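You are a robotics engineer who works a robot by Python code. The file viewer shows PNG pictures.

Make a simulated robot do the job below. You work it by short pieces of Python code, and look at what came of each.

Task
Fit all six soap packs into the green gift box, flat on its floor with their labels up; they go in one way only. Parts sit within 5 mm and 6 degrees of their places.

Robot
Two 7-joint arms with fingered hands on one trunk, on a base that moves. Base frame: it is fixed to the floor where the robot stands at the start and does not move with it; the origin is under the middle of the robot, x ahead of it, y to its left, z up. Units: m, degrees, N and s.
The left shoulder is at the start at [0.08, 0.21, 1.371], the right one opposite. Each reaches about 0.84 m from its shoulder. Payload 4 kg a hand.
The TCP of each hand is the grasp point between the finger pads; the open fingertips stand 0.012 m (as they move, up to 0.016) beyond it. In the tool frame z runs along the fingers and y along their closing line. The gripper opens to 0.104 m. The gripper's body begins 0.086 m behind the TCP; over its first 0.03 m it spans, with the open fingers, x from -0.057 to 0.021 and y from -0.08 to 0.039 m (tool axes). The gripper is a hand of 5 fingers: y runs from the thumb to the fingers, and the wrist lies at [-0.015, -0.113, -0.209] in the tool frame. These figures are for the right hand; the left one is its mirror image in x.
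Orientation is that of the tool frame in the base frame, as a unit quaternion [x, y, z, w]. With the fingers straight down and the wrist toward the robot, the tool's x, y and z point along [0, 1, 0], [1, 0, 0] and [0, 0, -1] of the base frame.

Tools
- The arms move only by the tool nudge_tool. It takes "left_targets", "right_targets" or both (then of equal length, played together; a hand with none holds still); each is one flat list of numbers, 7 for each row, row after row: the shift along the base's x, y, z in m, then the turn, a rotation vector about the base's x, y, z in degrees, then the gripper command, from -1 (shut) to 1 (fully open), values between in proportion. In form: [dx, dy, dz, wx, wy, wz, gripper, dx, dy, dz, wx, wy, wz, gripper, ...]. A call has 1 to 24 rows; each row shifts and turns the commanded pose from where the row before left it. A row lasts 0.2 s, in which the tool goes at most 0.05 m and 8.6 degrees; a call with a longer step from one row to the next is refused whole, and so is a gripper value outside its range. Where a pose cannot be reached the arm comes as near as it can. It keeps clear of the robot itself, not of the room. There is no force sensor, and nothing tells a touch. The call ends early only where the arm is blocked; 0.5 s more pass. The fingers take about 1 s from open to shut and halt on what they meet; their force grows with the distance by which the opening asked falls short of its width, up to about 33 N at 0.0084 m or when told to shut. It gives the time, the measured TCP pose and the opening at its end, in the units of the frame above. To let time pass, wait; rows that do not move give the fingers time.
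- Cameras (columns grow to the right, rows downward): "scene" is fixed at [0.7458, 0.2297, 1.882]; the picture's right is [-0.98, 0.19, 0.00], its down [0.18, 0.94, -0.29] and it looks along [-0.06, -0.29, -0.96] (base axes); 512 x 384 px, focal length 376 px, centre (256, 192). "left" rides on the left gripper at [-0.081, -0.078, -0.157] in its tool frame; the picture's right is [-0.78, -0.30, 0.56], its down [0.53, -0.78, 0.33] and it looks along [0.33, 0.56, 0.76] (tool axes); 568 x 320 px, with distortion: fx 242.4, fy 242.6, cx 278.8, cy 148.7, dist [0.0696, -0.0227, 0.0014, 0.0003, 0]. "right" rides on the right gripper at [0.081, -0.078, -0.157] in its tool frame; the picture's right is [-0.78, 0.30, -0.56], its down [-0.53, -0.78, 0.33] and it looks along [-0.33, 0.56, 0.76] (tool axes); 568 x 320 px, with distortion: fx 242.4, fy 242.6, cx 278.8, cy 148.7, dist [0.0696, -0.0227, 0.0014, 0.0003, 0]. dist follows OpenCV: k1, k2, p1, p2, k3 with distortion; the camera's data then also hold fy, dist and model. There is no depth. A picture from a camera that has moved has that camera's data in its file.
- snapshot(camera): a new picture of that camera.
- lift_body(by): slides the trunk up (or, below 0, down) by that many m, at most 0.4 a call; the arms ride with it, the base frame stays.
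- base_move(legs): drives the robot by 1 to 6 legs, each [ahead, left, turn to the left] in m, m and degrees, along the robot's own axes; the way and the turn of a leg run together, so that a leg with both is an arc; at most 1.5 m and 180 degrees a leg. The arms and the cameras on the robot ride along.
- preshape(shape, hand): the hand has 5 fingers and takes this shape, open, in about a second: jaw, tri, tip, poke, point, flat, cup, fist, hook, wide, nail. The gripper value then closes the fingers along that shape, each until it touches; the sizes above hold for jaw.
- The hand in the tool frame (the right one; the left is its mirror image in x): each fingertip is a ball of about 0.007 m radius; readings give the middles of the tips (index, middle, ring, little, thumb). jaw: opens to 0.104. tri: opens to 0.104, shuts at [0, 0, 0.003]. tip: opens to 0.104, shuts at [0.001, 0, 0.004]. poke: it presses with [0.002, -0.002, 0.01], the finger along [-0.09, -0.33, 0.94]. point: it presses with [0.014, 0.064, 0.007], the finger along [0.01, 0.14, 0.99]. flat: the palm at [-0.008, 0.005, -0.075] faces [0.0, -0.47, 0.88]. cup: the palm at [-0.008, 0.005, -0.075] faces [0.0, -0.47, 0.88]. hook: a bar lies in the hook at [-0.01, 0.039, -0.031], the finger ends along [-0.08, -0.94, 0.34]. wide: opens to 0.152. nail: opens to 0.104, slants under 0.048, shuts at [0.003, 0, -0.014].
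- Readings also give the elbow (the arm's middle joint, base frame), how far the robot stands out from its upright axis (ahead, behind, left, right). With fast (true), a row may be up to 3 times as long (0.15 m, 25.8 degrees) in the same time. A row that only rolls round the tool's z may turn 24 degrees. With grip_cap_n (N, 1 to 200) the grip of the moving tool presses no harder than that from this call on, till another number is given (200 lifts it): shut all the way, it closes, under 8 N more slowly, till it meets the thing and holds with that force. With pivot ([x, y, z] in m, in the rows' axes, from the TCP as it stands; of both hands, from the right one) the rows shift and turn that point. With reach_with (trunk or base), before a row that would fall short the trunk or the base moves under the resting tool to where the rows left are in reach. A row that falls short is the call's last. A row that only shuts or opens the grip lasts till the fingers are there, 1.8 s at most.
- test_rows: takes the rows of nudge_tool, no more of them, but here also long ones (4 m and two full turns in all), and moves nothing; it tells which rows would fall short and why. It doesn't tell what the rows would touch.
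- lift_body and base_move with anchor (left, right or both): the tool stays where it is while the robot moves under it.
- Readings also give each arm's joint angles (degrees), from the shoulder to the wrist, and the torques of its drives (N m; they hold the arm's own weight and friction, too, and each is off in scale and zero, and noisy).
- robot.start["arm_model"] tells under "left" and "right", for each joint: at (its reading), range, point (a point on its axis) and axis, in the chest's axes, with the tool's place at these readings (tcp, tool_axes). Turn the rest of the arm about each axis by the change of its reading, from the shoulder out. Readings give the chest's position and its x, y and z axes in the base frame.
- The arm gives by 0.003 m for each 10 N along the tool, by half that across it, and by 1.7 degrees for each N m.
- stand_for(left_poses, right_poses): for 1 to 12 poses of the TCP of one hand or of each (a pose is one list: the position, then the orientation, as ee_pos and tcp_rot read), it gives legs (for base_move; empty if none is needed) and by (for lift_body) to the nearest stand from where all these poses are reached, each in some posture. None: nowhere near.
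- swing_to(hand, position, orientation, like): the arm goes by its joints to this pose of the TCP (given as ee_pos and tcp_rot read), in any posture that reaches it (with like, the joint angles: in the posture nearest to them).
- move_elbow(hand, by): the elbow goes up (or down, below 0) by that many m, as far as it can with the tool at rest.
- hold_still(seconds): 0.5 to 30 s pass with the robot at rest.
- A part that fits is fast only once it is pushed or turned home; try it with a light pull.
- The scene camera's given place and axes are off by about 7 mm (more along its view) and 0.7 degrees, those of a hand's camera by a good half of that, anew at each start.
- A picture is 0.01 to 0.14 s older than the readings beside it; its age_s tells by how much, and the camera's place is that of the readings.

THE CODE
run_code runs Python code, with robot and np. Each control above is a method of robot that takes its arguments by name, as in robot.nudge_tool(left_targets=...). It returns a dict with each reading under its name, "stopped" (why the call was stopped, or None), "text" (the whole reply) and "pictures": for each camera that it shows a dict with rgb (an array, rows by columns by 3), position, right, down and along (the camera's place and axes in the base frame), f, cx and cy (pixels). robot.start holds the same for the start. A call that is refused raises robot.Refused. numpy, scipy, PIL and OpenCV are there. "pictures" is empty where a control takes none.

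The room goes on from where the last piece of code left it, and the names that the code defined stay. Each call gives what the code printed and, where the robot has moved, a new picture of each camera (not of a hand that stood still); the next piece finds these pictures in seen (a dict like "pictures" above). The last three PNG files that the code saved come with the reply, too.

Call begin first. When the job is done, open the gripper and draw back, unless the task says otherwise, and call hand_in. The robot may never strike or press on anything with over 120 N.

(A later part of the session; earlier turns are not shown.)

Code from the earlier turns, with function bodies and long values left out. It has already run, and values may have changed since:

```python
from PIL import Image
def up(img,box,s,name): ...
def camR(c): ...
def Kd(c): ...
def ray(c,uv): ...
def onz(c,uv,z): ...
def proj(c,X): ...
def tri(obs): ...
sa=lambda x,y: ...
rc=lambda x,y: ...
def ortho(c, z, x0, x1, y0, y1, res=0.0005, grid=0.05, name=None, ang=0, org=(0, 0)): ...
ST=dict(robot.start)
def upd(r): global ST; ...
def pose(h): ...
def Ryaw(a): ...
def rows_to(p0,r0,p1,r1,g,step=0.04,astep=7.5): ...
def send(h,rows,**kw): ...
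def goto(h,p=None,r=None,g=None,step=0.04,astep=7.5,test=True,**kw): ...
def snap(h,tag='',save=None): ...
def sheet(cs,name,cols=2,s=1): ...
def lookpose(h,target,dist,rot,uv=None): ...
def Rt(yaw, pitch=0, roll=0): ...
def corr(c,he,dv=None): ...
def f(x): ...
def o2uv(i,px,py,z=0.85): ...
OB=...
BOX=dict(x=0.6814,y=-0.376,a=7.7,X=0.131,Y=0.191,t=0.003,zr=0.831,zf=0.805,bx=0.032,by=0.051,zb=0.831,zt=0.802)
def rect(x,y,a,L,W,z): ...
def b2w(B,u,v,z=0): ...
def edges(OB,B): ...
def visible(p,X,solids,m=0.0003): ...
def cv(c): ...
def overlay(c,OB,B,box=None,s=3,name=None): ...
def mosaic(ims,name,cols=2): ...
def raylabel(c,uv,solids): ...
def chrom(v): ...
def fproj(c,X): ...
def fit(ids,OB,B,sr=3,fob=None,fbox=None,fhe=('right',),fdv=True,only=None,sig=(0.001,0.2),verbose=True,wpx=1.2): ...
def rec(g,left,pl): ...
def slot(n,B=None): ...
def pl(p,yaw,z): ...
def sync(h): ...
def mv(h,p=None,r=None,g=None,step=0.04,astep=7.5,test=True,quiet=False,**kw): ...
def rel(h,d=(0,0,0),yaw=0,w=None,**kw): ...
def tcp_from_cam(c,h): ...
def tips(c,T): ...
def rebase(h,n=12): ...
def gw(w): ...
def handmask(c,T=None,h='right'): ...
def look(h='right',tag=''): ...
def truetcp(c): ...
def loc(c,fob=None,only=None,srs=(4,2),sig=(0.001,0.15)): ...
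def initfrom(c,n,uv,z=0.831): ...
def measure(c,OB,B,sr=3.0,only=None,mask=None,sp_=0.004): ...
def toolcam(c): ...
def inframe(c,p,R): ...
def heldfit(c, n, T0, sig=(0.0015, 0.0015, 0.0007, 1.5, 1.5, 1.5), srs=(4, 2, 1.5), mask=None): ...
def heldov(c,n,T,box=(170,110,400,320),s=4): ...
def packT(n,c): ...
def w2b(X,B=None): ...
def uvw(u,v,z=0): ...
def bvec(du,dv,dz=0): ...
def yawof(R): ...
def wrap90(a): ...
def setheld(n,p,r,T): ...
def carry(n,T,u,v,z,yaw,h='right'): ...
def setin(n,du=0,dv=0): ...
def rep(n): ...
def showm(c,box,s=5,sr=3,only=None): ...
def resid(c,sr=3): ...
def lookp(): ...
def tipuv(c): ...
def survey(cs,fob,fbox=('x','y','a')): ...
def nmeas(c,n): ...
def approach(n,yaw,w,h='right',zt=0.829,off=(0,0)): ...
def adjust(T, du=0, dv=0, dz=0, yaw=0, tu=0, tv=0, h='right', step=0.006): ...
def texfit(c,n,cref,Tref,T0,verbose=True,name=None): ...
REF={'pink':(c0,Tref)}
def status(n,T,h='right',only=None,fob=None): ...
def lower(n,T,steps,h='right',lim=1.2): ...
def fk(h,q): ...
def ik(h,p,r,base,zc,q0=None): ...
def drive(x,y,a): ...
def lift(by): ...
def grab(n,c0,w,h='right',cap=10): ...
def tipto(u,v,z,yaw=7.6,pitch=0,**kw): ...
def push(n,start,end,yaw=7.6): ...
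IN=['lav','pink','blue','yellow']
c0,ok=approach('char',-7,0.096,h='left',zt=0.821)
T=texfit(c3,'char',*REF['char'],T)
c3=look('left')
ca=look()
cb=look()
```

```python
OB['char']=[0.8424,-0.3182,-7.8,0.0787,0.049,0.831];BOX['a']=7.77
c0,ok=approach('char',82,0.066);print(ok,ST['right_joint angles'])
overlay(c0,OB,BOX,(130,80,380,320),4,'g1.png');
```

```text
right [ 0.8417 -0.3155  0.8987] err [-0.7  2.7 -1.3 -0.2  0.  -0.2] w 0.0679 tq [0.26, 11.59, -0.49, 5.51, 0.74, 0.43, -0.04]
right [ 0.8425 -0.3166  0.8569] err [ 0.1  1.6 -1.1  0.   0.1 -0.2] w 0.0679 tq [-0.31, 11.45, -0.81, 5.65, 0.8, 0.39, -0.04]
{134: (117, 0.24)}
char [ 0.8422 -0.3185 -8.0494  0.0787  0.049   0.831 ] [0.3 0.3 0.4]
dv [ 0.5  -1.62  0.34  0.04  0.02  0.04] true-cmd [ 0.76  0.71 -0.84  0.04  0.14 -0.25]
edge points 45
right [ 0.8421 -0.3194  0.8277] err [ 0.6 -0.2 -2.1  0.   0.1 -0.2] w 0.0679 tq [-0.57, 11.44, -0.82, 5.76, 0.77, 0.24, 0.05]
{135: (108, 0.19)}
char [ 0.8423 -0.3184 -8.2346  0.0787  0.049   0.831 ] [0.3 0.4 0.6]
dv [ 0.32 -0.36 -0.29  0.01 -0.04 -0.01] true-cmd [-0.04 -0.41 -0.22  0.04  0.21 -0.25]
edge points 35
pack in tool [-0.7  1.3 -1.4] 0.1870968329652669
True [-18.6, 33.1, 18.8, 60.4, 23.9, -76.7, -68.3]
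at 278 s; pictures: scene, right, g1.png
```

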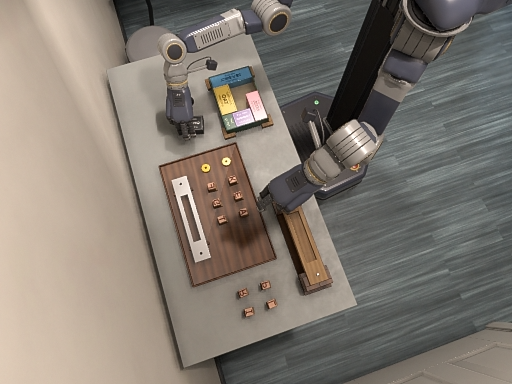

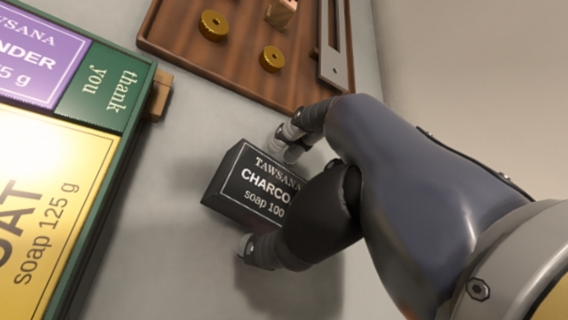

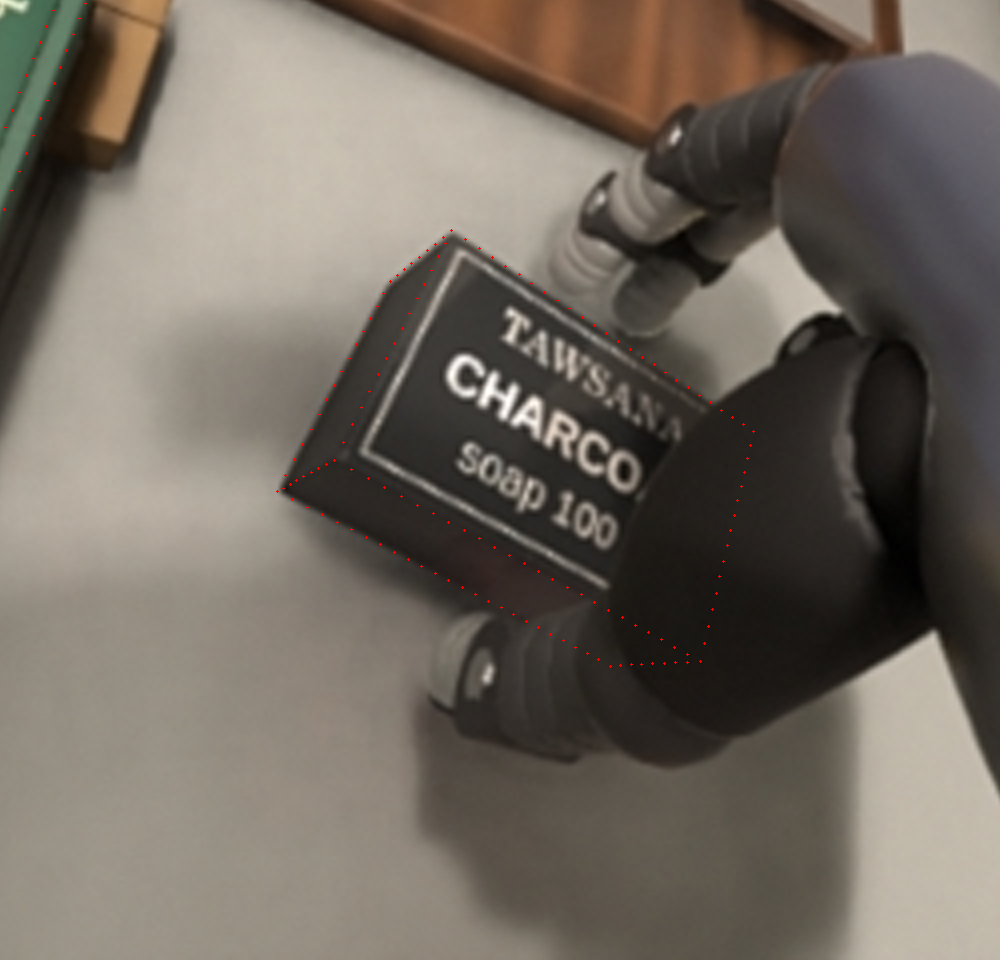

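```python
c2,T=grab('char',c0,0.049)
rel('right',[0,0,0.032],step=0.015)
carry('char',T,40.3,64.8,0.876,97.7);print(ST['right_joint angles'],ST['right_elbow'])
c,T,m,ye,tl=status('char',T)
adjust(T,du=(40.3-m[0])*.8,dv=(64.8-m[1])*.8,dz=35-m[2],yaw=-ye,tu=tl[0],tv=tl[1])
c,T,m,ye,tl=status('char',T)
overlay(c,OB,BOX,(120,60,380,320),5,'g1.png');
```

```text
right [ 0.8416 -0.3193  0.8276] err [ 0.1 -0.1 -2.2  0.1  0.3 -0.2] w 0.0535 tq [-0.12, 11.96, -0.79, 5.7, 0.74, 0.29, 0.02]
right [ 0.8417 -0.3194  0.8274] err [ 0.2 -0.2 -2.4  0.1  0.3 -0.2] w 0.0446 tq [-0.12, 11.72, -0.83, 5.84, 0.81, 0.28, 0.03]
held char 40 0.12 p mm [-1.3  0.3 -1.1] change [-0.62 -0.96  0.32  0.24  0.27 -0.12] sd [0.4 0.5 0.6 1.2 0.9 0.5] up in tool [-0.2   0.23]
tex char corr 0.988 p [-1.16  0.03 -1.59] vs ref [-0.44 -1.22 -0.21 -0.21  0.07 -0.23] sd [0.02 0.02 0.04 0.04 0.04 0.02]
right [ 0.8416 -0.3179  0.8455] err [ 0.1  1.3 -0.3  0.   0.1 -0.2] w 0.0427 tq [0.27, 12.7, -0.85, 5.82, 0.79, 0.27, 0.06]
tex char corr 0.984 p [-1.11 -0.14 -1.48] vs ref [-0.39 -1.39 -0.11 -0.29 -0.34 -0.31] sd [0.02 0.02 0.04 0.05 0.04 0.02]
[[0.0086, 0.0292, 0.0041], [-0.0082, 0.0283, 0.0038], [-0.0246, -0.0043, -0.0647], [-0.0367, -0.0067, -0.0698], [-0.0003, -0.031, 0.0029]]
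right [ 0.8417 -0.3189  0.8779] err [ 0.2  0.3  0.1  0.   0.1 -0.2] w 0.0426 tq [-0.19, 13.05, -0.96, 5.66, 0.8, 0.35, 0.05]
right [ 0.6595 -0.4107  0.8754] err [-0.4 -0.7 -0.6 -0.1  0.1  0.1] w 0.0426 tq [0.19, 5.65, -0.21, 5.05, 0.81, 0.19, 0.08]
[-22.0, 2.8, 19.2, 106.2, 36.0, -99.3, -70.9] [0.4245, -0.6017, 0.9688]
tex char corr 0.969 p [-1.13 -0.17 -1.44] vs ref [-0.41 -1.42 -0.06 -0.23 -0.25 -0.29] sd [0.02 0.02 0.04 0.05 0.05 0.02]
{138: (93, 0.25)}
dv [ 1.91  0.04  0.43 -0.04 -0.05 -0.08] true-cmd [ 0.87 -0.16 -0.17 -0.11  0.12  0.01]
bottom u 1.7..80.4 v 39.9..88.9 z 42.4..42.8 | top u 1.6..80.3 v 39.8..88.8 | yaw err -0.00 tilt [-0.2 -0.1] tcp z 0.8758
right [ 0.6597 -0.409   0.8686] err [0.3 0.7 0.2 0.  0.  0. ] w 0.0426 tq [0.12, 4.73, -0.27, 5.24, 0.94, 0.37, -0.02]
tex char corr 0.968 p [-1.13 -0.17 -1.44] vs ref [-0.41 -1.42 -0.06 -0.23 -0.26 -0.29] sd [0.02 0.02 0.04 0.05 0.05 0.02]
{139: (89, 0.3)}
dv [ 2.19 -0.56  0.38  0.   -0.01 -0.12] true-cmd [ 1.15  0.31  0.94  0.11 -0.02 -0.03]
bottom u 1.5..80.2 v 40.7..89.8 z 35.9..36.3 | top u 1.4..80.1 v 40.6..89.7 | yaw err -0.04 tilt [-0.2 -0.2] tcp z 0.8694
at 286 s; pictures: scene, right, g1.png
```

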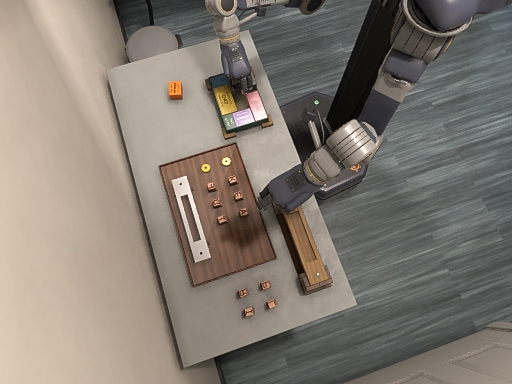

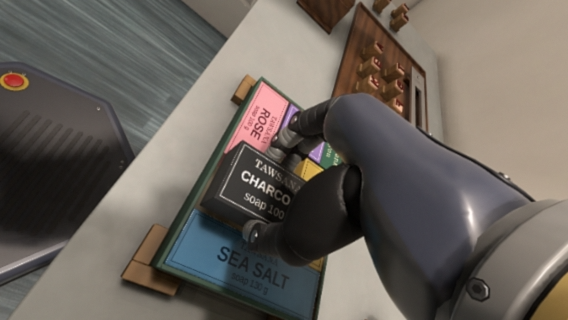

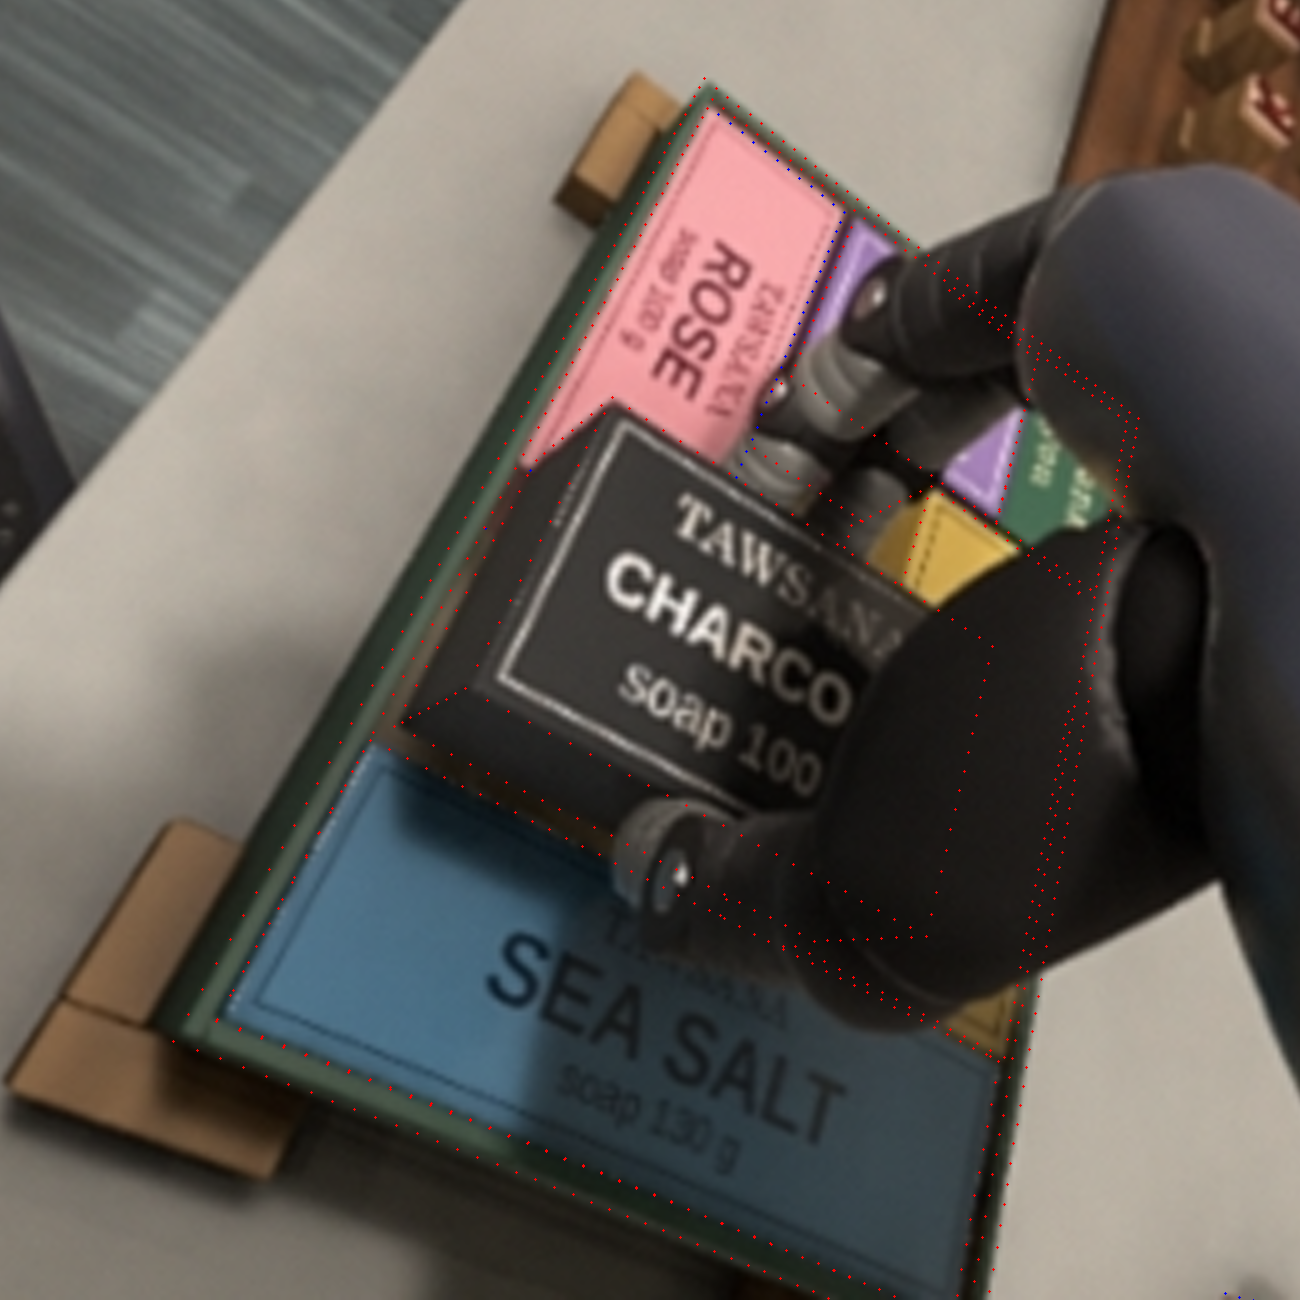

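```python
rel('right',bvec(-0.4,-0.3,-2.5),step=0.002)
c,T,m,ye,tl=status('char',T)
if abs(m[0]-40.3)<0.8 and abs(m[1]-64.8)<0.9:
    c,T,m,ye,tl=lower('char',T,[2,1.5,1.5,2,3],lim=2)
overlay(c,OB,BOX,(160,100,360,300),6,'g1.png');
```

```text
right [ 0.6582 -0.4094  0.8672] err [-0.8  0.6  1.3  0.   0.   0. ] w 0.0426 tq [-0.22, 4.68, -0.51, 5.23, 0.93, 0.37, -0.03]
tex char corr 0.969 p [-1.13 -0.18 -1.45] vs ref [-0.41 -1.43 -0.07 -0.22 -0.26 -0.29] sd [0.02 0.02 0.04 0.05 0.05 0.02]
{140: (99, 0.32)}
dv [ 1.33 -0.58  1.53 -0.04 -0.08 -0.13] true-cmd [ 0.93  0.42  1.16 -0.05 -0.04 -0.06]
bottom u 0.9..79.6 v 40.4..89.5 z 33.7..34.0 | top u 0.8..79.6 v 40.4..89.5 | yaw err -0.07 tilt [-0.2 -0. ] tcp z 0.8671
right [ 0.6586 -0.4092  0.865 ] err [-0.4  0.8  1.1  0.   0.   0. ] w 0.0426 tq [-0.34, 4.69, -0.55, 5.47, 0.91, 0.35, 0.0]
tex char corr 0.969 p [-1.12 -0.18 -1.46] vs ref [-0.41 -1.43 -0.08 -0.22 -0.26 -0.29] sd [0.02 0.02 0.04 0.05 0.05 0.02]
{141: (92, 0.27)}
dv [ 1.23  0.01 -0.06 -0.01 -0.01 -0.07] true-cmd [ 1.1  -0.26  1.41 -0.02 -0.   -0.06]
bottom u 0.9..79.7 v 39.8..88.9 z 32.0..32.2 | top u 0.9..79.6 v 39.7..88.8 | yaw err -0.07 tilt [-0.1 -0.1] tcp z 0.8653
right [ 0.6598 -0.4108  0.8634] err [ 0.8 -0.8  1.   0.2  0.1  0. ] w 0.0426 tq [-0.04, 4.61, -0.4, 5.37, 0.89, 0.32, 0.01]
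tex char corr 0.968 p [-1.12 -0.18 -1.46] vs ref [-0.41 -1.43 -0.08 -0.22 -0.27 -0.29] sd [0.02 0.02 0.04 0.05 0.05 0.02]
{142: (95, 0.28)}
dv [ 1.63 -1.26  0.11  0.01  0.01 -0.11] true-cmd [ 1.66 -0.46  1.47  0.11 -0.   -0.03]
bottom u 1.5..80.2 v 39.6..88.6 z 30.5..30.8 | top u 1.4..80.2 v 39.5..88.5 | yaw err -0.05 tilt [-0.2 -0.2] tcp z 0.8639
right [ 0.6596 -0.4096  0.8608] err [ 0.6  0.4 -0.1  0.   0.   0. ] w 0.0426 tq [-0.15, 4.6, -0.44, 5.4, 0.92, 0.35, -0.02]
tex char corr 0.967 p [-1.12 -0.18 -1.45] vs ref [-0.41 -1.43 -0.08 -0.22 -0.25 -0.29] sd [0.02 0.02 0.04 0.05 0.05 0.02]
{143: (74, 0.23)}
dv [ 3.17 -0.56  0.51  0.03 -0.01 -0.15] true-cmd [ 0.71  0.59  0.74  0.01  0.02 -0.03]
bottom u 0.7..79.4 v 40.7..89.8 z 28.3..28.5 | top u 0.6..79.3 v 40.6..89.7 | yaw err -0.04 tilt [-0.1 -0.1] tcp z 0.8617
right [ 0.6591 -0.4104  0.8597] err [ 0.1 -0.4  0.8  0.   0.   0.1] w 0.0426 tq [0.15, 4.66, -0.23, 5.56, 0.95, 0.35, -0.02]
tex char corr 0.968 p [-1.12 -0.19 -1.46] vs ref [-0.4  -1.44 -0.09 -0.2  -0.24 -0.29] sd [0.02 0.02 0.04 0.05 0.05 0.02]
{144: (80, 0.22)}
dv [ 1.28 -0.71  0.44 -0.02 -0.06 -0.11] true-cmd [ 0.57 -0.04  0.86  0.01 -0.06  0.02]
bottom u 0.5..79.2 v 40.1..89.1 z 26.4..26.7 | top u 0.4..79.1 v 40.1..89.1 | yaw err 0.00 tilt [-0.2 -0.1] tcp z 0.8598
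right [ 0.659  -0.4099  0.8575] err [-0.   0.1  1.6  0.   0.   0. ] w 0.0426 tq [-0.07, 5.32, -0.35, 5.58, 0.88, 0.27, 0.03]
tex char corr 0.967 p [-1.13 -0.18 -1.44] vs ref [-0.41 -1.43 -0.06 -0.21 -0.25 -0.28] sd [0.02 0.02 0.04 0.05 0.05 0.02]
{145: (78, 0.22)}
dv [ 1.87 -0.41  1.07 -0.06 -0.1  -0.  ] true-cmd [ 0.98  0.96  0.58 -0.02 -0.07 -0.06]
bottom u 1.0..79.8 v 41.0..90.1 z 23.1..23.4 | top u 0.9..79.7 v 41.0..90.1 | yaw err -0.08 tilt [-0.2 -0. ] tcp z 0.8565
at 290 s; pictures: scene, right, g1.png
```

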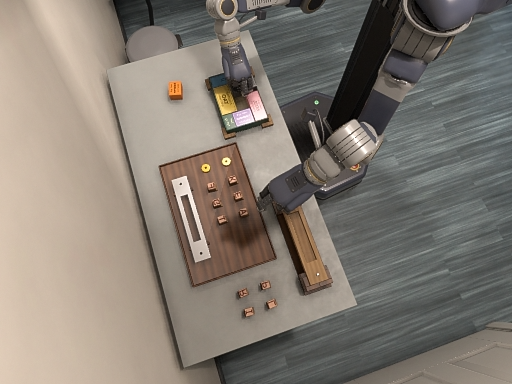

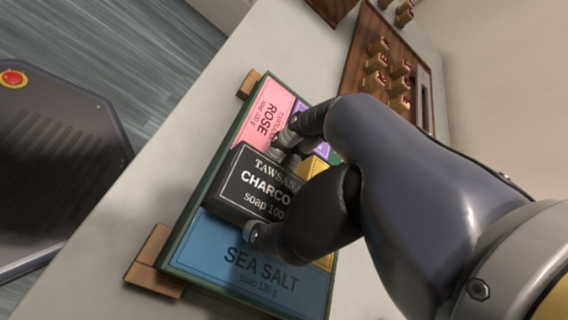

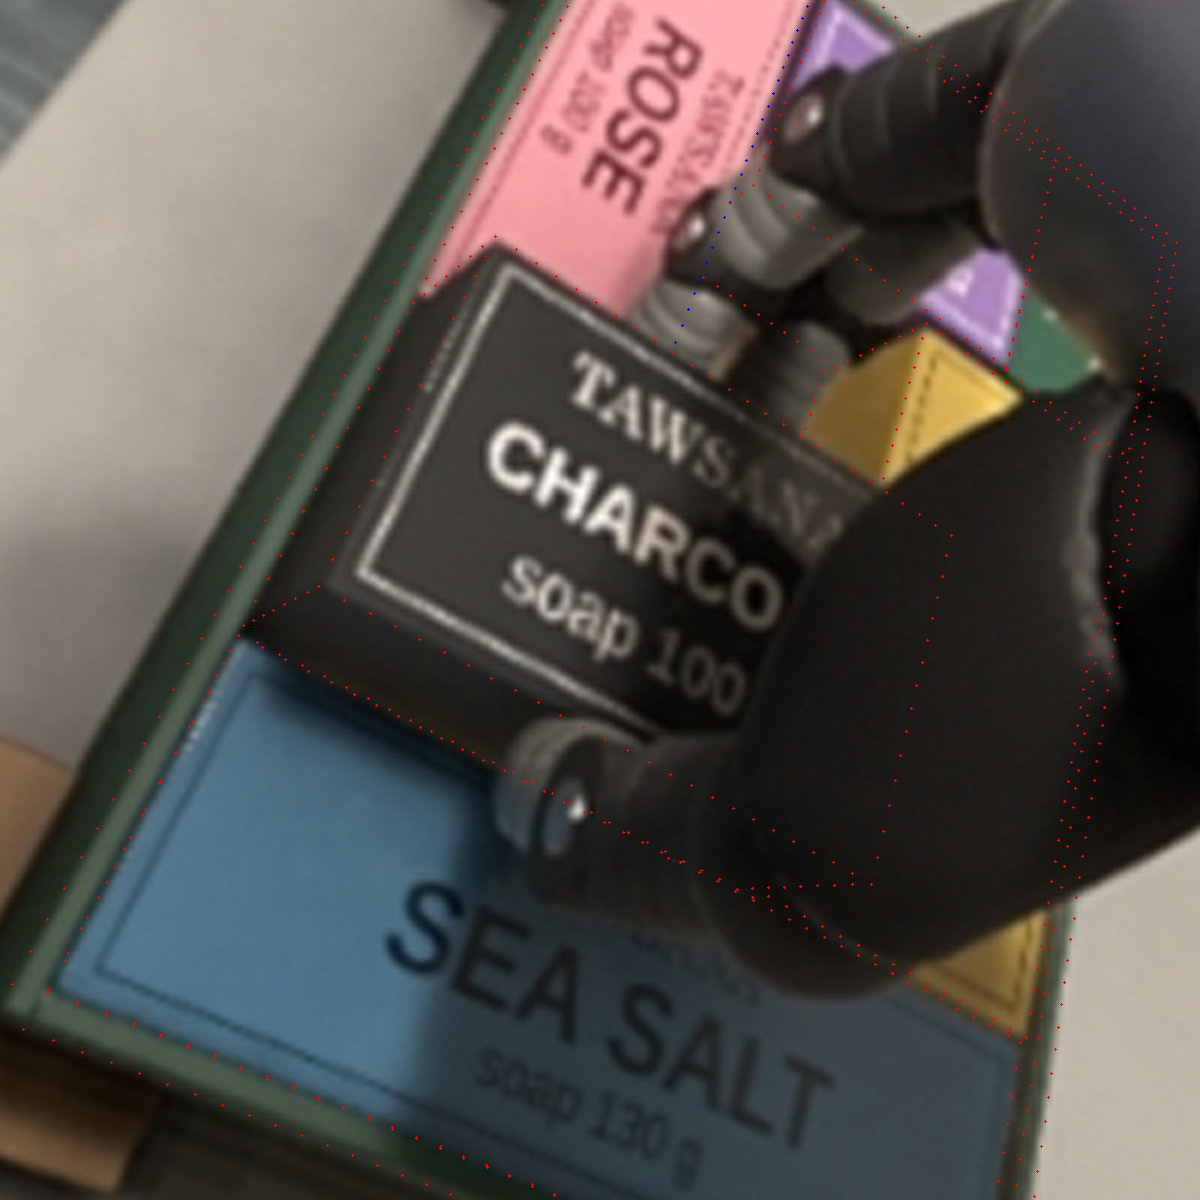

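```python
rel('right',bvec(0,-1.0,-8),step=0.002)
c,T,m,ye,tl=status('char',T)
mv('right',g=gw(0.057));upd(robot.hold_still(seconds=0.5))
rel('right',[0,0,0.025],step=0.013)
setin('char');OB['char'][5]=0.8347
mv('right',[0.755,-0.47,0.93],Ryaw(50))
ca=look()
mv('right',[0.71,-0.47,0.94],Ryaw(15))
cb=look()
IN=['lav','pink','blue','yellow','char']
survey([ca,cb],{n:[0,1,2] for n in IN})
for n in IN: rep(n)
mosaic([overlay(ca,OB,BOX,(0,0,300,320),3),overlay(cb,OB,BOX,(0,0,300,320),3)],'g1.png')
```

```text
right [ 0.6586 -0.411   0.8484] err [-0.5  0.   0.5  0.   0.   0. ] w 0.0424 tq [-0.14, 4.72, -0.4, 5.63, 0.89, 0.21, 0.03]
tex char corr 0.962 p [-0.95  0.3  -1.28] vs ref [-0.23 -0.95  0.1   0.26  0.94  0.53] sd [0.02 0.02 0.04 0.05 0.04 0.02]
{146: (96, 0.24)}
dv [ 1.2   0.03  0.53 -0.02 -0.01 -0.06] true-cmd [ 0.88  0.32  1.08  0.14 -0.02 -0.04]
bottom u -0.3..79.1 v 39.1..89.3 z 14.8..16.4 | top u 0.2..79.6 v 39.3..89.5 | yaw err -0.88 tilt [1.  0.3] tcp z 0.8490
right [ 0.6586 -0.411   0.8488] err [-0.5  0.   0.9  0.   0.   0. ] w 0.0568 tq [-0.11, 4.56, -0.34, 5.22, 0.78, 0.22, 0.01]
right [ 0.6587 -0.409   0.8744] err [-0.4  2.   1.5  0.   0.   0. ] w 0.0568 tq [-0.47, 5.28, -0.6, 5.32, 0.68, 0.16, 0.05]
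right [ 0.7551 -0.4674  0.9306] err [0.1 2.6 0.6 0.1 0.2 0. ] w 0.0568 tq [0.07, 5.75, -0.39, 5.16, 0.54, 0.58, -0.04]
right [ 0.7105 -0.4683  0.9433] err [ 0.5  1.7  3.3  0.2  0.  -0.3] w 0.0568 tq [0.18, 2.31, -0.04, 5.12, -0.14, 0.88, -0.03]
{147: (402, 0.17), 148: (329, 0.14)}
lav [ 0.6779 -0.3055  7.636   0.0588  0.049   0.8347  0.8053] [0.4 0.4 0.5]
pink [ 0.6299 -0.3378 97.85    0.0986  0.0392  0.8347  0.8053] [0.4 0.4 0.3]
blue [ 0.6912 -0.4512  7.7441  0.1284  0.0388  0.8347  0.8053] [0.4 0.4 0.1]
yellow [ 0.7225 -0.3767 97.3829  0.0985  0.0491  0.8347  0.8053] [0.3 0.4 0.3]
char [ 0.6604 -0.4114  7.8868  0.0787  0.049   0.8347  0.8053] [0.4 0.4 0.5]
{'x': 0.6815, 'y': -0.3763, 'a': 7.7283, 'X': 0.1302, 'Y': 0.19, 't': 0.0035, 'zr': 0.8366, 'zf': 0.8053, 'bx': 0.0298, 'by': 0.0495, 'zb': 0.835, 'zt': 0.8015} [0.3 0.4 0.1]
lav u 41.6..100.5 v 141.1..190.2 top 29.4 yaw -0.09 centre off [0.8 0.5]
pink u -0.5..38.9 v 90.8..189.5 top 29.4 yaw 0.12 centre off [-1.1 -0. ]
blue u 0.5..128.9 v 0.1..38.9 top 29.4 yaw 0.02 centre off [-0.6 -0.7]
yellow u 80.9..130.5 v 39.8..138.5 top 29.4 yaw -0.35 centre off [ 0.5 -1. ]
char u 0.1..78.9 v 38.5..87.7 top 29.4 yaw 0.16 centre off [-0.7 -2. ]
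at 298 s; pictures: scene, right, g1.png
```

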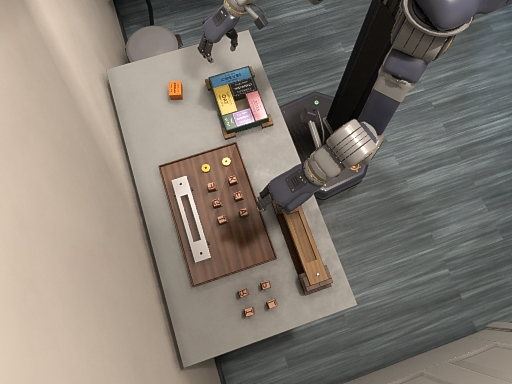

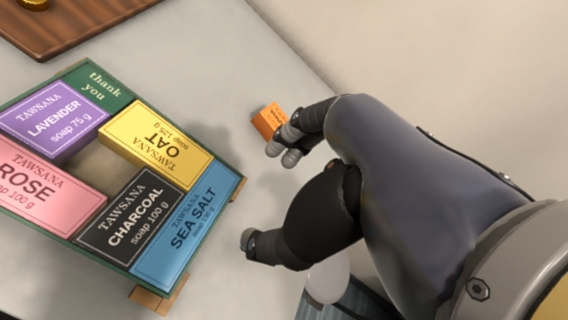

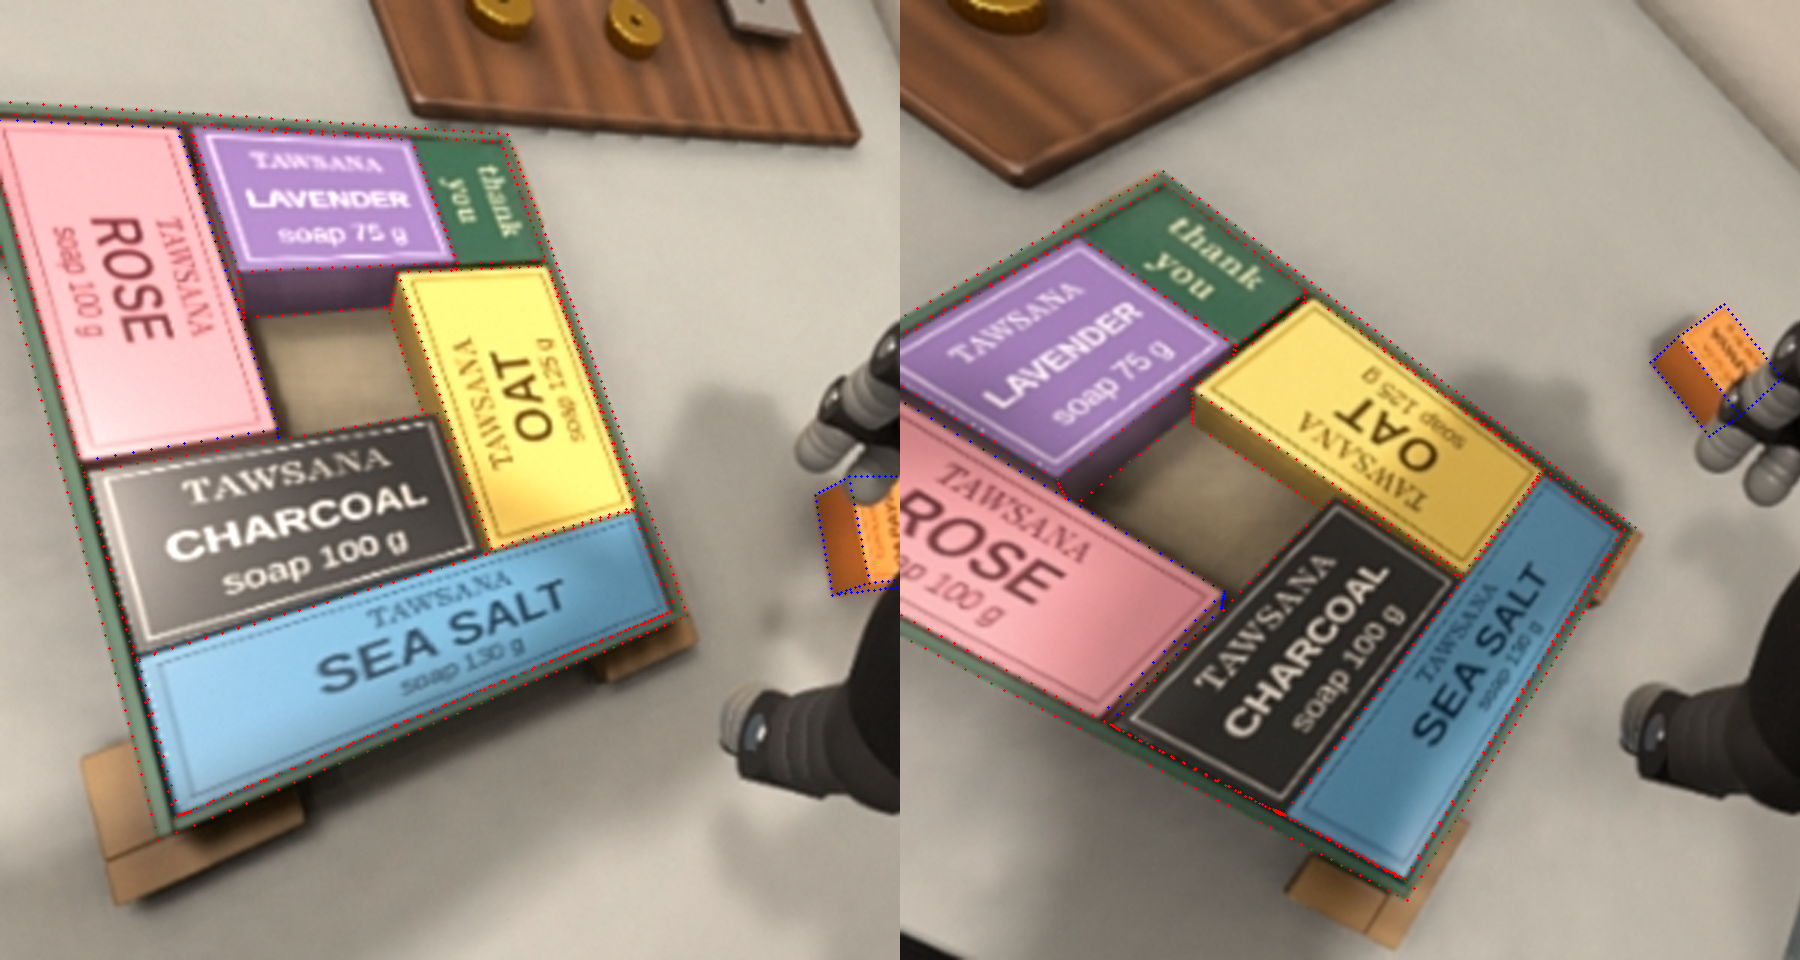

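```python
c0,ok=approach('orange',-6.7,0.056);print(ok,ST['right_joint angles'])
overlay(c0,OB,BOX,(130,80,380,320),4,'g1.png');
```

```text
right [ 0.8713 -0.4447  0.9027] err [-1.2  3.8  2.7  0.3 -0.   0.3] w 0.0561 tq [-0.43, 8.7, -1.31, 5.55, -0.46, 0.85, 0.06]
right [ 0.8726 -0.4473  0.8593] err [0.1 1.2 1.3 0.1 0.1 0.2] w 0.0561 tq [-0.11, 8.3, -1.02, 5.91, -0.39, 0.8, 0.02]
{149: (56, 0.17)}
orange [ 0.8732 -0.4482 83.011   0.0484  0.0389  0.8308] [1.  1.1 0.6]
dv [-0.   -0.   -0.07 -0.   -0.01 -0.  ] true-cmd [-0.91  2.74  0.69  0.26  0.02  0.12]
edge points 56
right [ 0.8728 -0.4507  0.8295] err [-1.3  0.2  1.2  0.   0.3  0.1] w 0.0561 tq [-0.41, 9.02, -1.21, 5.78, -0.53, 0.62, 0.07]
{150: (40, 0.2)}
orange [ 0.8734 -0.4479 83.2009  0.0484  0.0389  0.8308] [1.1 1.1 0.7]
dv [-0.    0.   -0.09 -0.01 -0.02  0.  ] true-cmd [-1.02  1.67  1.28 -0.01  0.27  0.25]
edge points 40
pack in tool [ 1.3  0.1 -1.2] -0.06738400891890706
True [-24.7, 17.4, 18.4, 81.5, -23.9, -65.7, 31.0]
at 302 s; pictures: scene, right, g1.png
```

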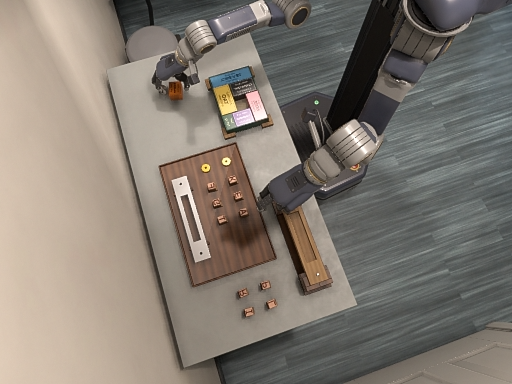

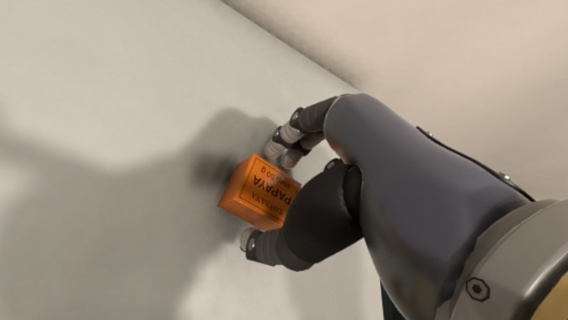

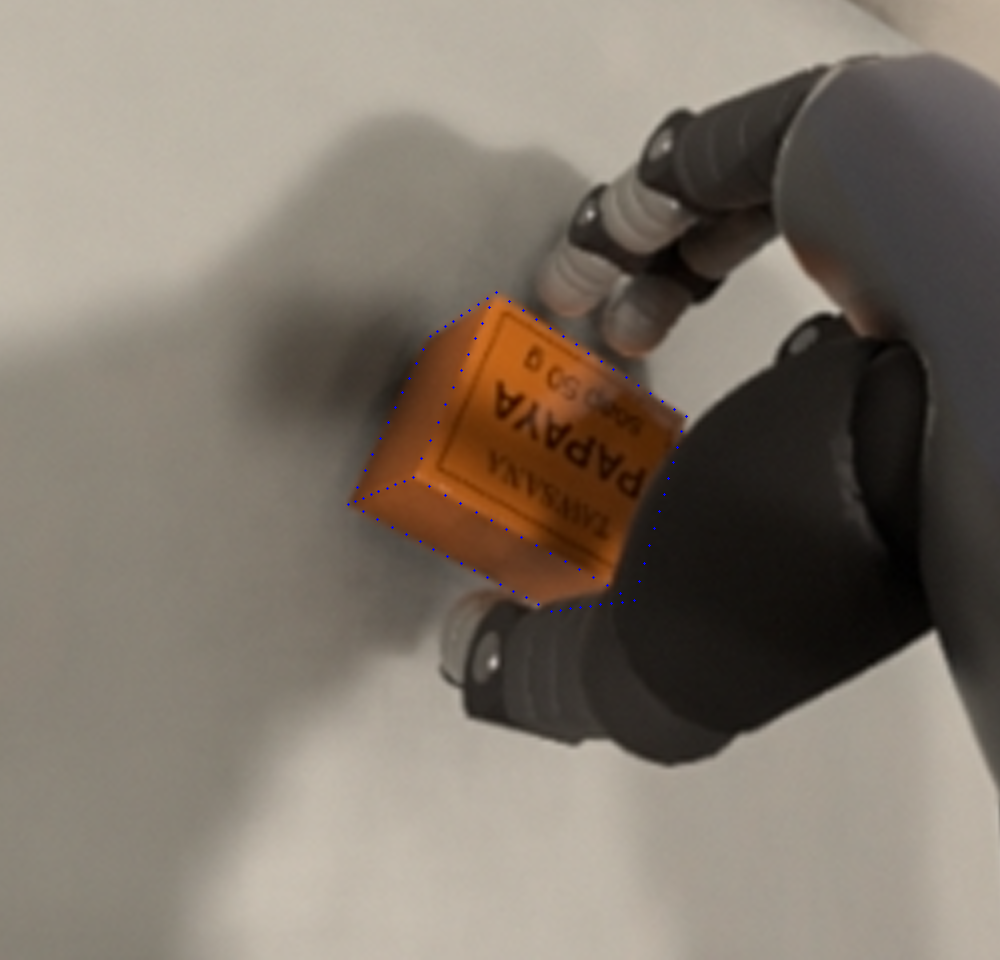

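```python
c2,T=grab('orange',c0,0.039)
rel('right',[0,0,0.032],step=0.015)
carry('orange',T,60.1,114.7,0.876,7.7)
c,T,m,ye,tl=status('orange',T)
adjust(T,du=(60.1-m[0])*.8,dv=(114.7-m[1])*.8,dz=33-m[2],yaw=-ye,tu=tl[0],tv=tl[1])
c,T,m,ye,tl=status('orange',T)
overlay(c,OB,BOX,(120,60,380,320),5,'g1.png');
```

```text
right [ 0.8729 -0.4504  0.83  ] err [-1.2  0.5  1.7 -0.1  0.2  0.2] w 0.044 tq [-0.1, 8.56, -1.0, 5.91, -0.43, 0.72, 0.01]
right [ 0.8728 -0.4504  0.8299] err [-1.3  0.5  1.6 -0.1  0.2  0.2] w 0.0366 tq [-0.1, 8.4, -1.0, 5.82, -0.48, 0.86, 0.04]
held orange 39 0.13 p mm [ 1.3  0.3 -1. ] change [-0.03  0.21  0.2   0.18 -0.01  0.69] sd [0.3 0.3 0.6 0.5 0.5 0.6] up in tool [-0.28 -0.04]
tex orange corr 0.968 p [ 1.17  0.41 -0.58] vs ref [-0.14  0.31  0.58  0.24 -0.02  0.93] sd [0.09 0.1  0.19 0.17 0.17 0.07]
right [ 0.875  -0.4509  0.8459] err [ 0.9  0.   1.6 -0.1  0.2  0.2] w 0.0341 tq [0.14, 9.14, -0.96, 5.84, -0.39, 0.73, -0.02]
tex orange corr 0.946 p [ 0.71  0.5  -0.35] vs ref [-0.61  0.39  0.82 -0.1  -0.37  0.6 ] sd [0.1  0.1  0.2  0.18 0.18 0.07]
[[0.0083, 0.024, 0.0033], [-0.009, 0.0242, 0.0042], [-0.0253, -0.0053, -0.0649], [-0.0369, -0.0065, -0.0711], [-0.0003, -0.0253, 0.0026]]
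right [ 0.8738 -0.4488  0.8775] err [-0.3  2.1  1.2 -0.1  0.2  0.1] w 0.0341 tq [0.24, 9.54, -1.0, 5.97, -0.36, 0.73, -0.03]
right [ 0.6744 -0.356   0.876 ] err [ 1.1  2.2  0.   0.3  0.  -0.1] w 0.0341 tq [0.25, 5.24, -0.08, 5.53, -0.6, 0.54, -0.04]
tex orange corr 0.944 p [ 0.96  0.28 -0.81] vs ref [-0.35  0.18  0.36 -0.08 -0.18  0.57] sd [0.1  0.1  0.21 0.19 0.19 0.08]
{153: (224, 0.22)}
dv [-0.8  -0.99  0.25 -0.16  0.01  0.23] true-cmd [-0.13  1.88  0.51  0.17  0.1   0.15]
bottom u 40.4..79.5 v 92.7..141.3 z 42.4..42.8 | top u 40.3..79.4 v 92.6..141.1 | yaw err 0.18 tilt [-0.2 -0.3] tcp z 0.8765
right [ 0.6736 -0.3572  0.8675] err [-0.2  2.7  1.1  0.1  0.  -0.1] w 0.0341 tq [-0.13, 4.28, -0.47, 5.81, -0.74, 0.66, 0.05]
tex orange corr 0.945 p [ 0.9   0.36 -0.66] vs ref [-0.42  0.26  0.51 -0.32 -0.21  0.53] sd [0.1  0.1  0.21 0.19 0.19 0.08]
{154: (221, 0.22)}
dv [ 0.34 -0.65  0.21 -0.09 -0.03  0.14] true-cmd [-0.65  1.83  1.08 -0.17  0.08  0.28]
bottom u 40.2..79.3 v 90.7..139.2 z 33.2..33.6 | top u 40.1..79.2 v 90.9..139.4 | yaw err 0.16 tilt [-0.2  0.4] tcp z 0.8675
at 309 s; pictures: scene, right, g1.png
```

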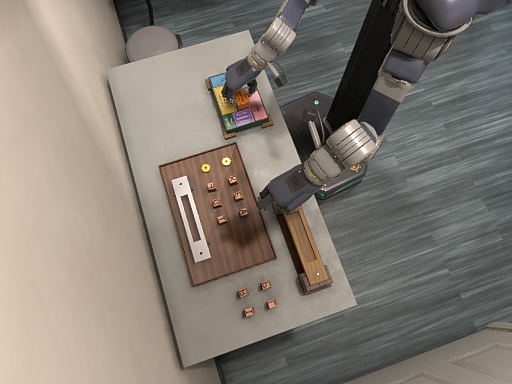

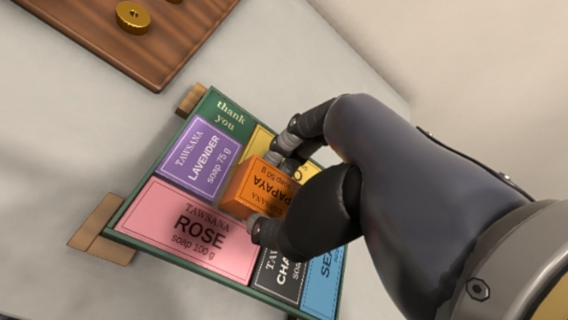

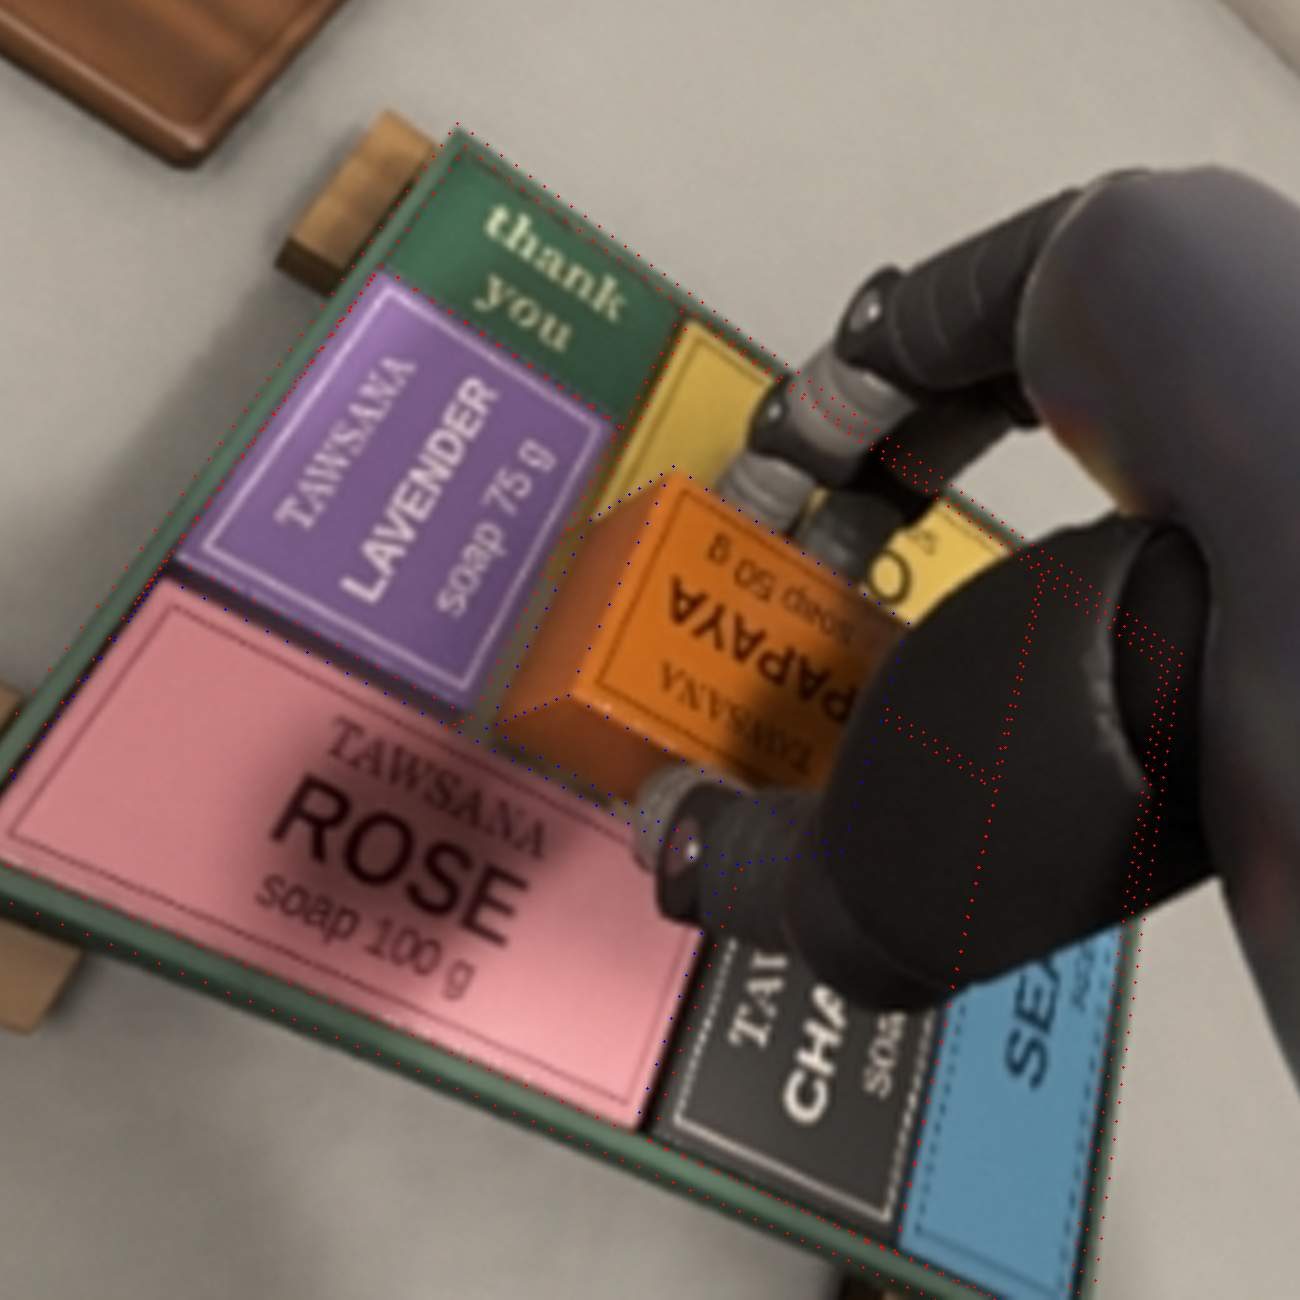

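```python
rel('right',bvec(0.3,-0.2,0))
c,T,m,ye,tl=lower('orange',T,[3,2,2,3,4,4],lim=2)
overlay(c,OB,BOX,(160,100,360,300),6,'g1.png');
```

```text
right [ 0.6741 -0.3572  0.867 ] err [ 0.   2.9  0.6  0.1  0.1 -0.1] w 0.0341 tq [0.13, 4.26, -0.24, 5.57, -0.64, 0.66, -0.01]
right [ 0.6741 -0.3574  0.8641] err [ 0.   2.7  0.7  0.1  0.1 -0.1] w 0.0341 tq [0.14, 4.23, -0.15, 5.68, -0.65, 0.65, -0.01]
tex orange corr 0.944 p [ 0.92  0.33 -0.72] vs ref [-0.39  0.23  0.45 -0.22 -0.25  0.56] sd [0.1  0.1  0.21 0.2  0.19 0.08]
{155: (211, 0.21)}
dv [-1.64 -0.91  1.46 -0.17 -0.02  0.22] true-cmd [-0.27  2.    0.69 -0.12  0.07  0.29]
bottom u 40.8..79.9 v 90.6..139.1 z 29.9..30.3 | top u 40.8..79.8 v 90.8..139.3 | yaw err 0.15 tilt [-0.1  0.4] tcp z 0.8641
right [ 0.6733 -0.3579  0.8628] err [-0.8  2.2  1.4  0.1  0.1 -0.1] w 0.0341 tq [-0.51, 4.16, -0.64, 5.45, -0.8, 0.68, 0.06]
tex orange corr 0.944 p [ 0.96  0.29 -0.8 ] vs ref [-0.36  0.19  0.37 -0.16 -0.15  0.57] sd [0.1  0.1  0.21 0.19 0.19 0.08]
{156: (208, 0.23)}
dv [ 0.09 -0.39  0.02 -0.14 -0.03  0.22] true-cmd [-0.84  1.87  1.77 -0.12  0.08  0.25]
bottom u 40.2..79.2 v 90.7..139.2 z 29.1..29.4 | top u 40.2..79.2 v 90.8..139.3 | yaw err 0.10 tilt [-0.1  0.3] tcp z 0.8631
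right [ 0.6732 -0.3584  0.8617] err [-0.9  1.7  2.3  0.1  0.  -0.1] w 0.0341 tq [0.01, 4.23, -0.34, 5.7, -0.72, 0.65, 0.05]
tex orange corr 0.944 p [ 0.94  0.3  -0.76] vs ref [-0.37  0.2   0.41 -0.19 -0.15  0.54] sd [0.1  0.1  0.21 0.19 0.19 0.08]
{157: (195, 0.2)}
dv [-0.1  -0.35  0.88 -0.13 -0.02  0.18] true-cmd [-0.56  1.8   1.78 -0.11  0.12  0.28]
bottom u 40.5..79.5 v 90.5..139.1 z 27.1..27.3 | top u 40.4..79.5 v 90.7..139.2 | yaw err 0.16 tilt [-0.1  0.2] tcp z 0.8612
right [ 0.675  -0.3581  0.8577] err [ 0.9  2.   1.3  0.1  0.  -0.1] w 0.0341 tq [0.07, 4.07, -0.21, 6.03, -0.67, 0.62, 0.0]
tex orange corr 0.943 p [ 0.91  0.35 -0.69] vs ref [-0.4   0.24  0.48 -0.24 -0.2   0.54] sd [0.1  0.1  0.21 0.19 0.19 0.08]
{158: (211, 0.21)}
dv [ 0.18 -1.87 -0.22 -0.16 -0.02  0.19] true-cmd [-0.51  2.1   1.26 -0.11  0.04  0.31]
bottom u 40.6..79.7 v 90.8..139.3 z 23.4..23.8 | top u 40.5..79.6 v 90.9..139.5 | yaw err 0.19 tilt [-0.2  0.3] tcp z 0.8576
right [ 0.6736 -0.3581  0.8529] err [-0.5  2.   0.5  0.1  0.  -0.1] w 0.0341 tq [-0.13, 4.24, -0.4, 5.71, -0.72, 0.63, 0.04]
tex orange corr 0.944 p [ 0.94  0.32 -0.75] vs ref [-0.38  0.21  0.42 -0.27 -0.15  0.54] sd [0.1  0.1  0.21 0.19 0.19 0.08]
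{159: (204, 0.19)}
dv [ 0.42 -2.13 -0.64 -0.14 -0.03  0.13] true-cmd [-0.77  2.19  1.26 -0.14  0.05  0.31]
bottom u 40.4..79.5 v 90.9..139.5 z 19.5..19.9 | top u 40.3..79.4 v 91.1..139.6 | yaw err 0.19 tilt [-0.2  0.3] tcp z 0.8536
right [ 0.6742 -0.3562  0.8509] err [ 0.1  3.9  2.5  0.1  0.  -0.1] w 0.0341 tq [0.15, 4.13, -0.19, 5.72, -0.64, 0.64, -0.03]
tex orange corr 0.944 p [ 0.95  0.31 -0.76] vs ref [-0.37  0.2   0.4  -0.18 -0.15  0.54] sd [0.1  0.1  0.21 0.19 0.19 0.08]
{160: (198, 0.21)}
dv [-0.41 -0.4  -0.19 -0.11  0.01  0.16] true-cmd [-0.11  1.76  1.8  -0.06  0.05  0.33]
bottom u 40.9..80.0 v 90.4..139.0 z 16.1..16.4 | top u 40.8..80.0 v 90.5..139.1 | yaw err 0.20 tilt [-0.1  0.2] tcp z 0.8502
at 315 s; pictures: scene, right, g1.png
```

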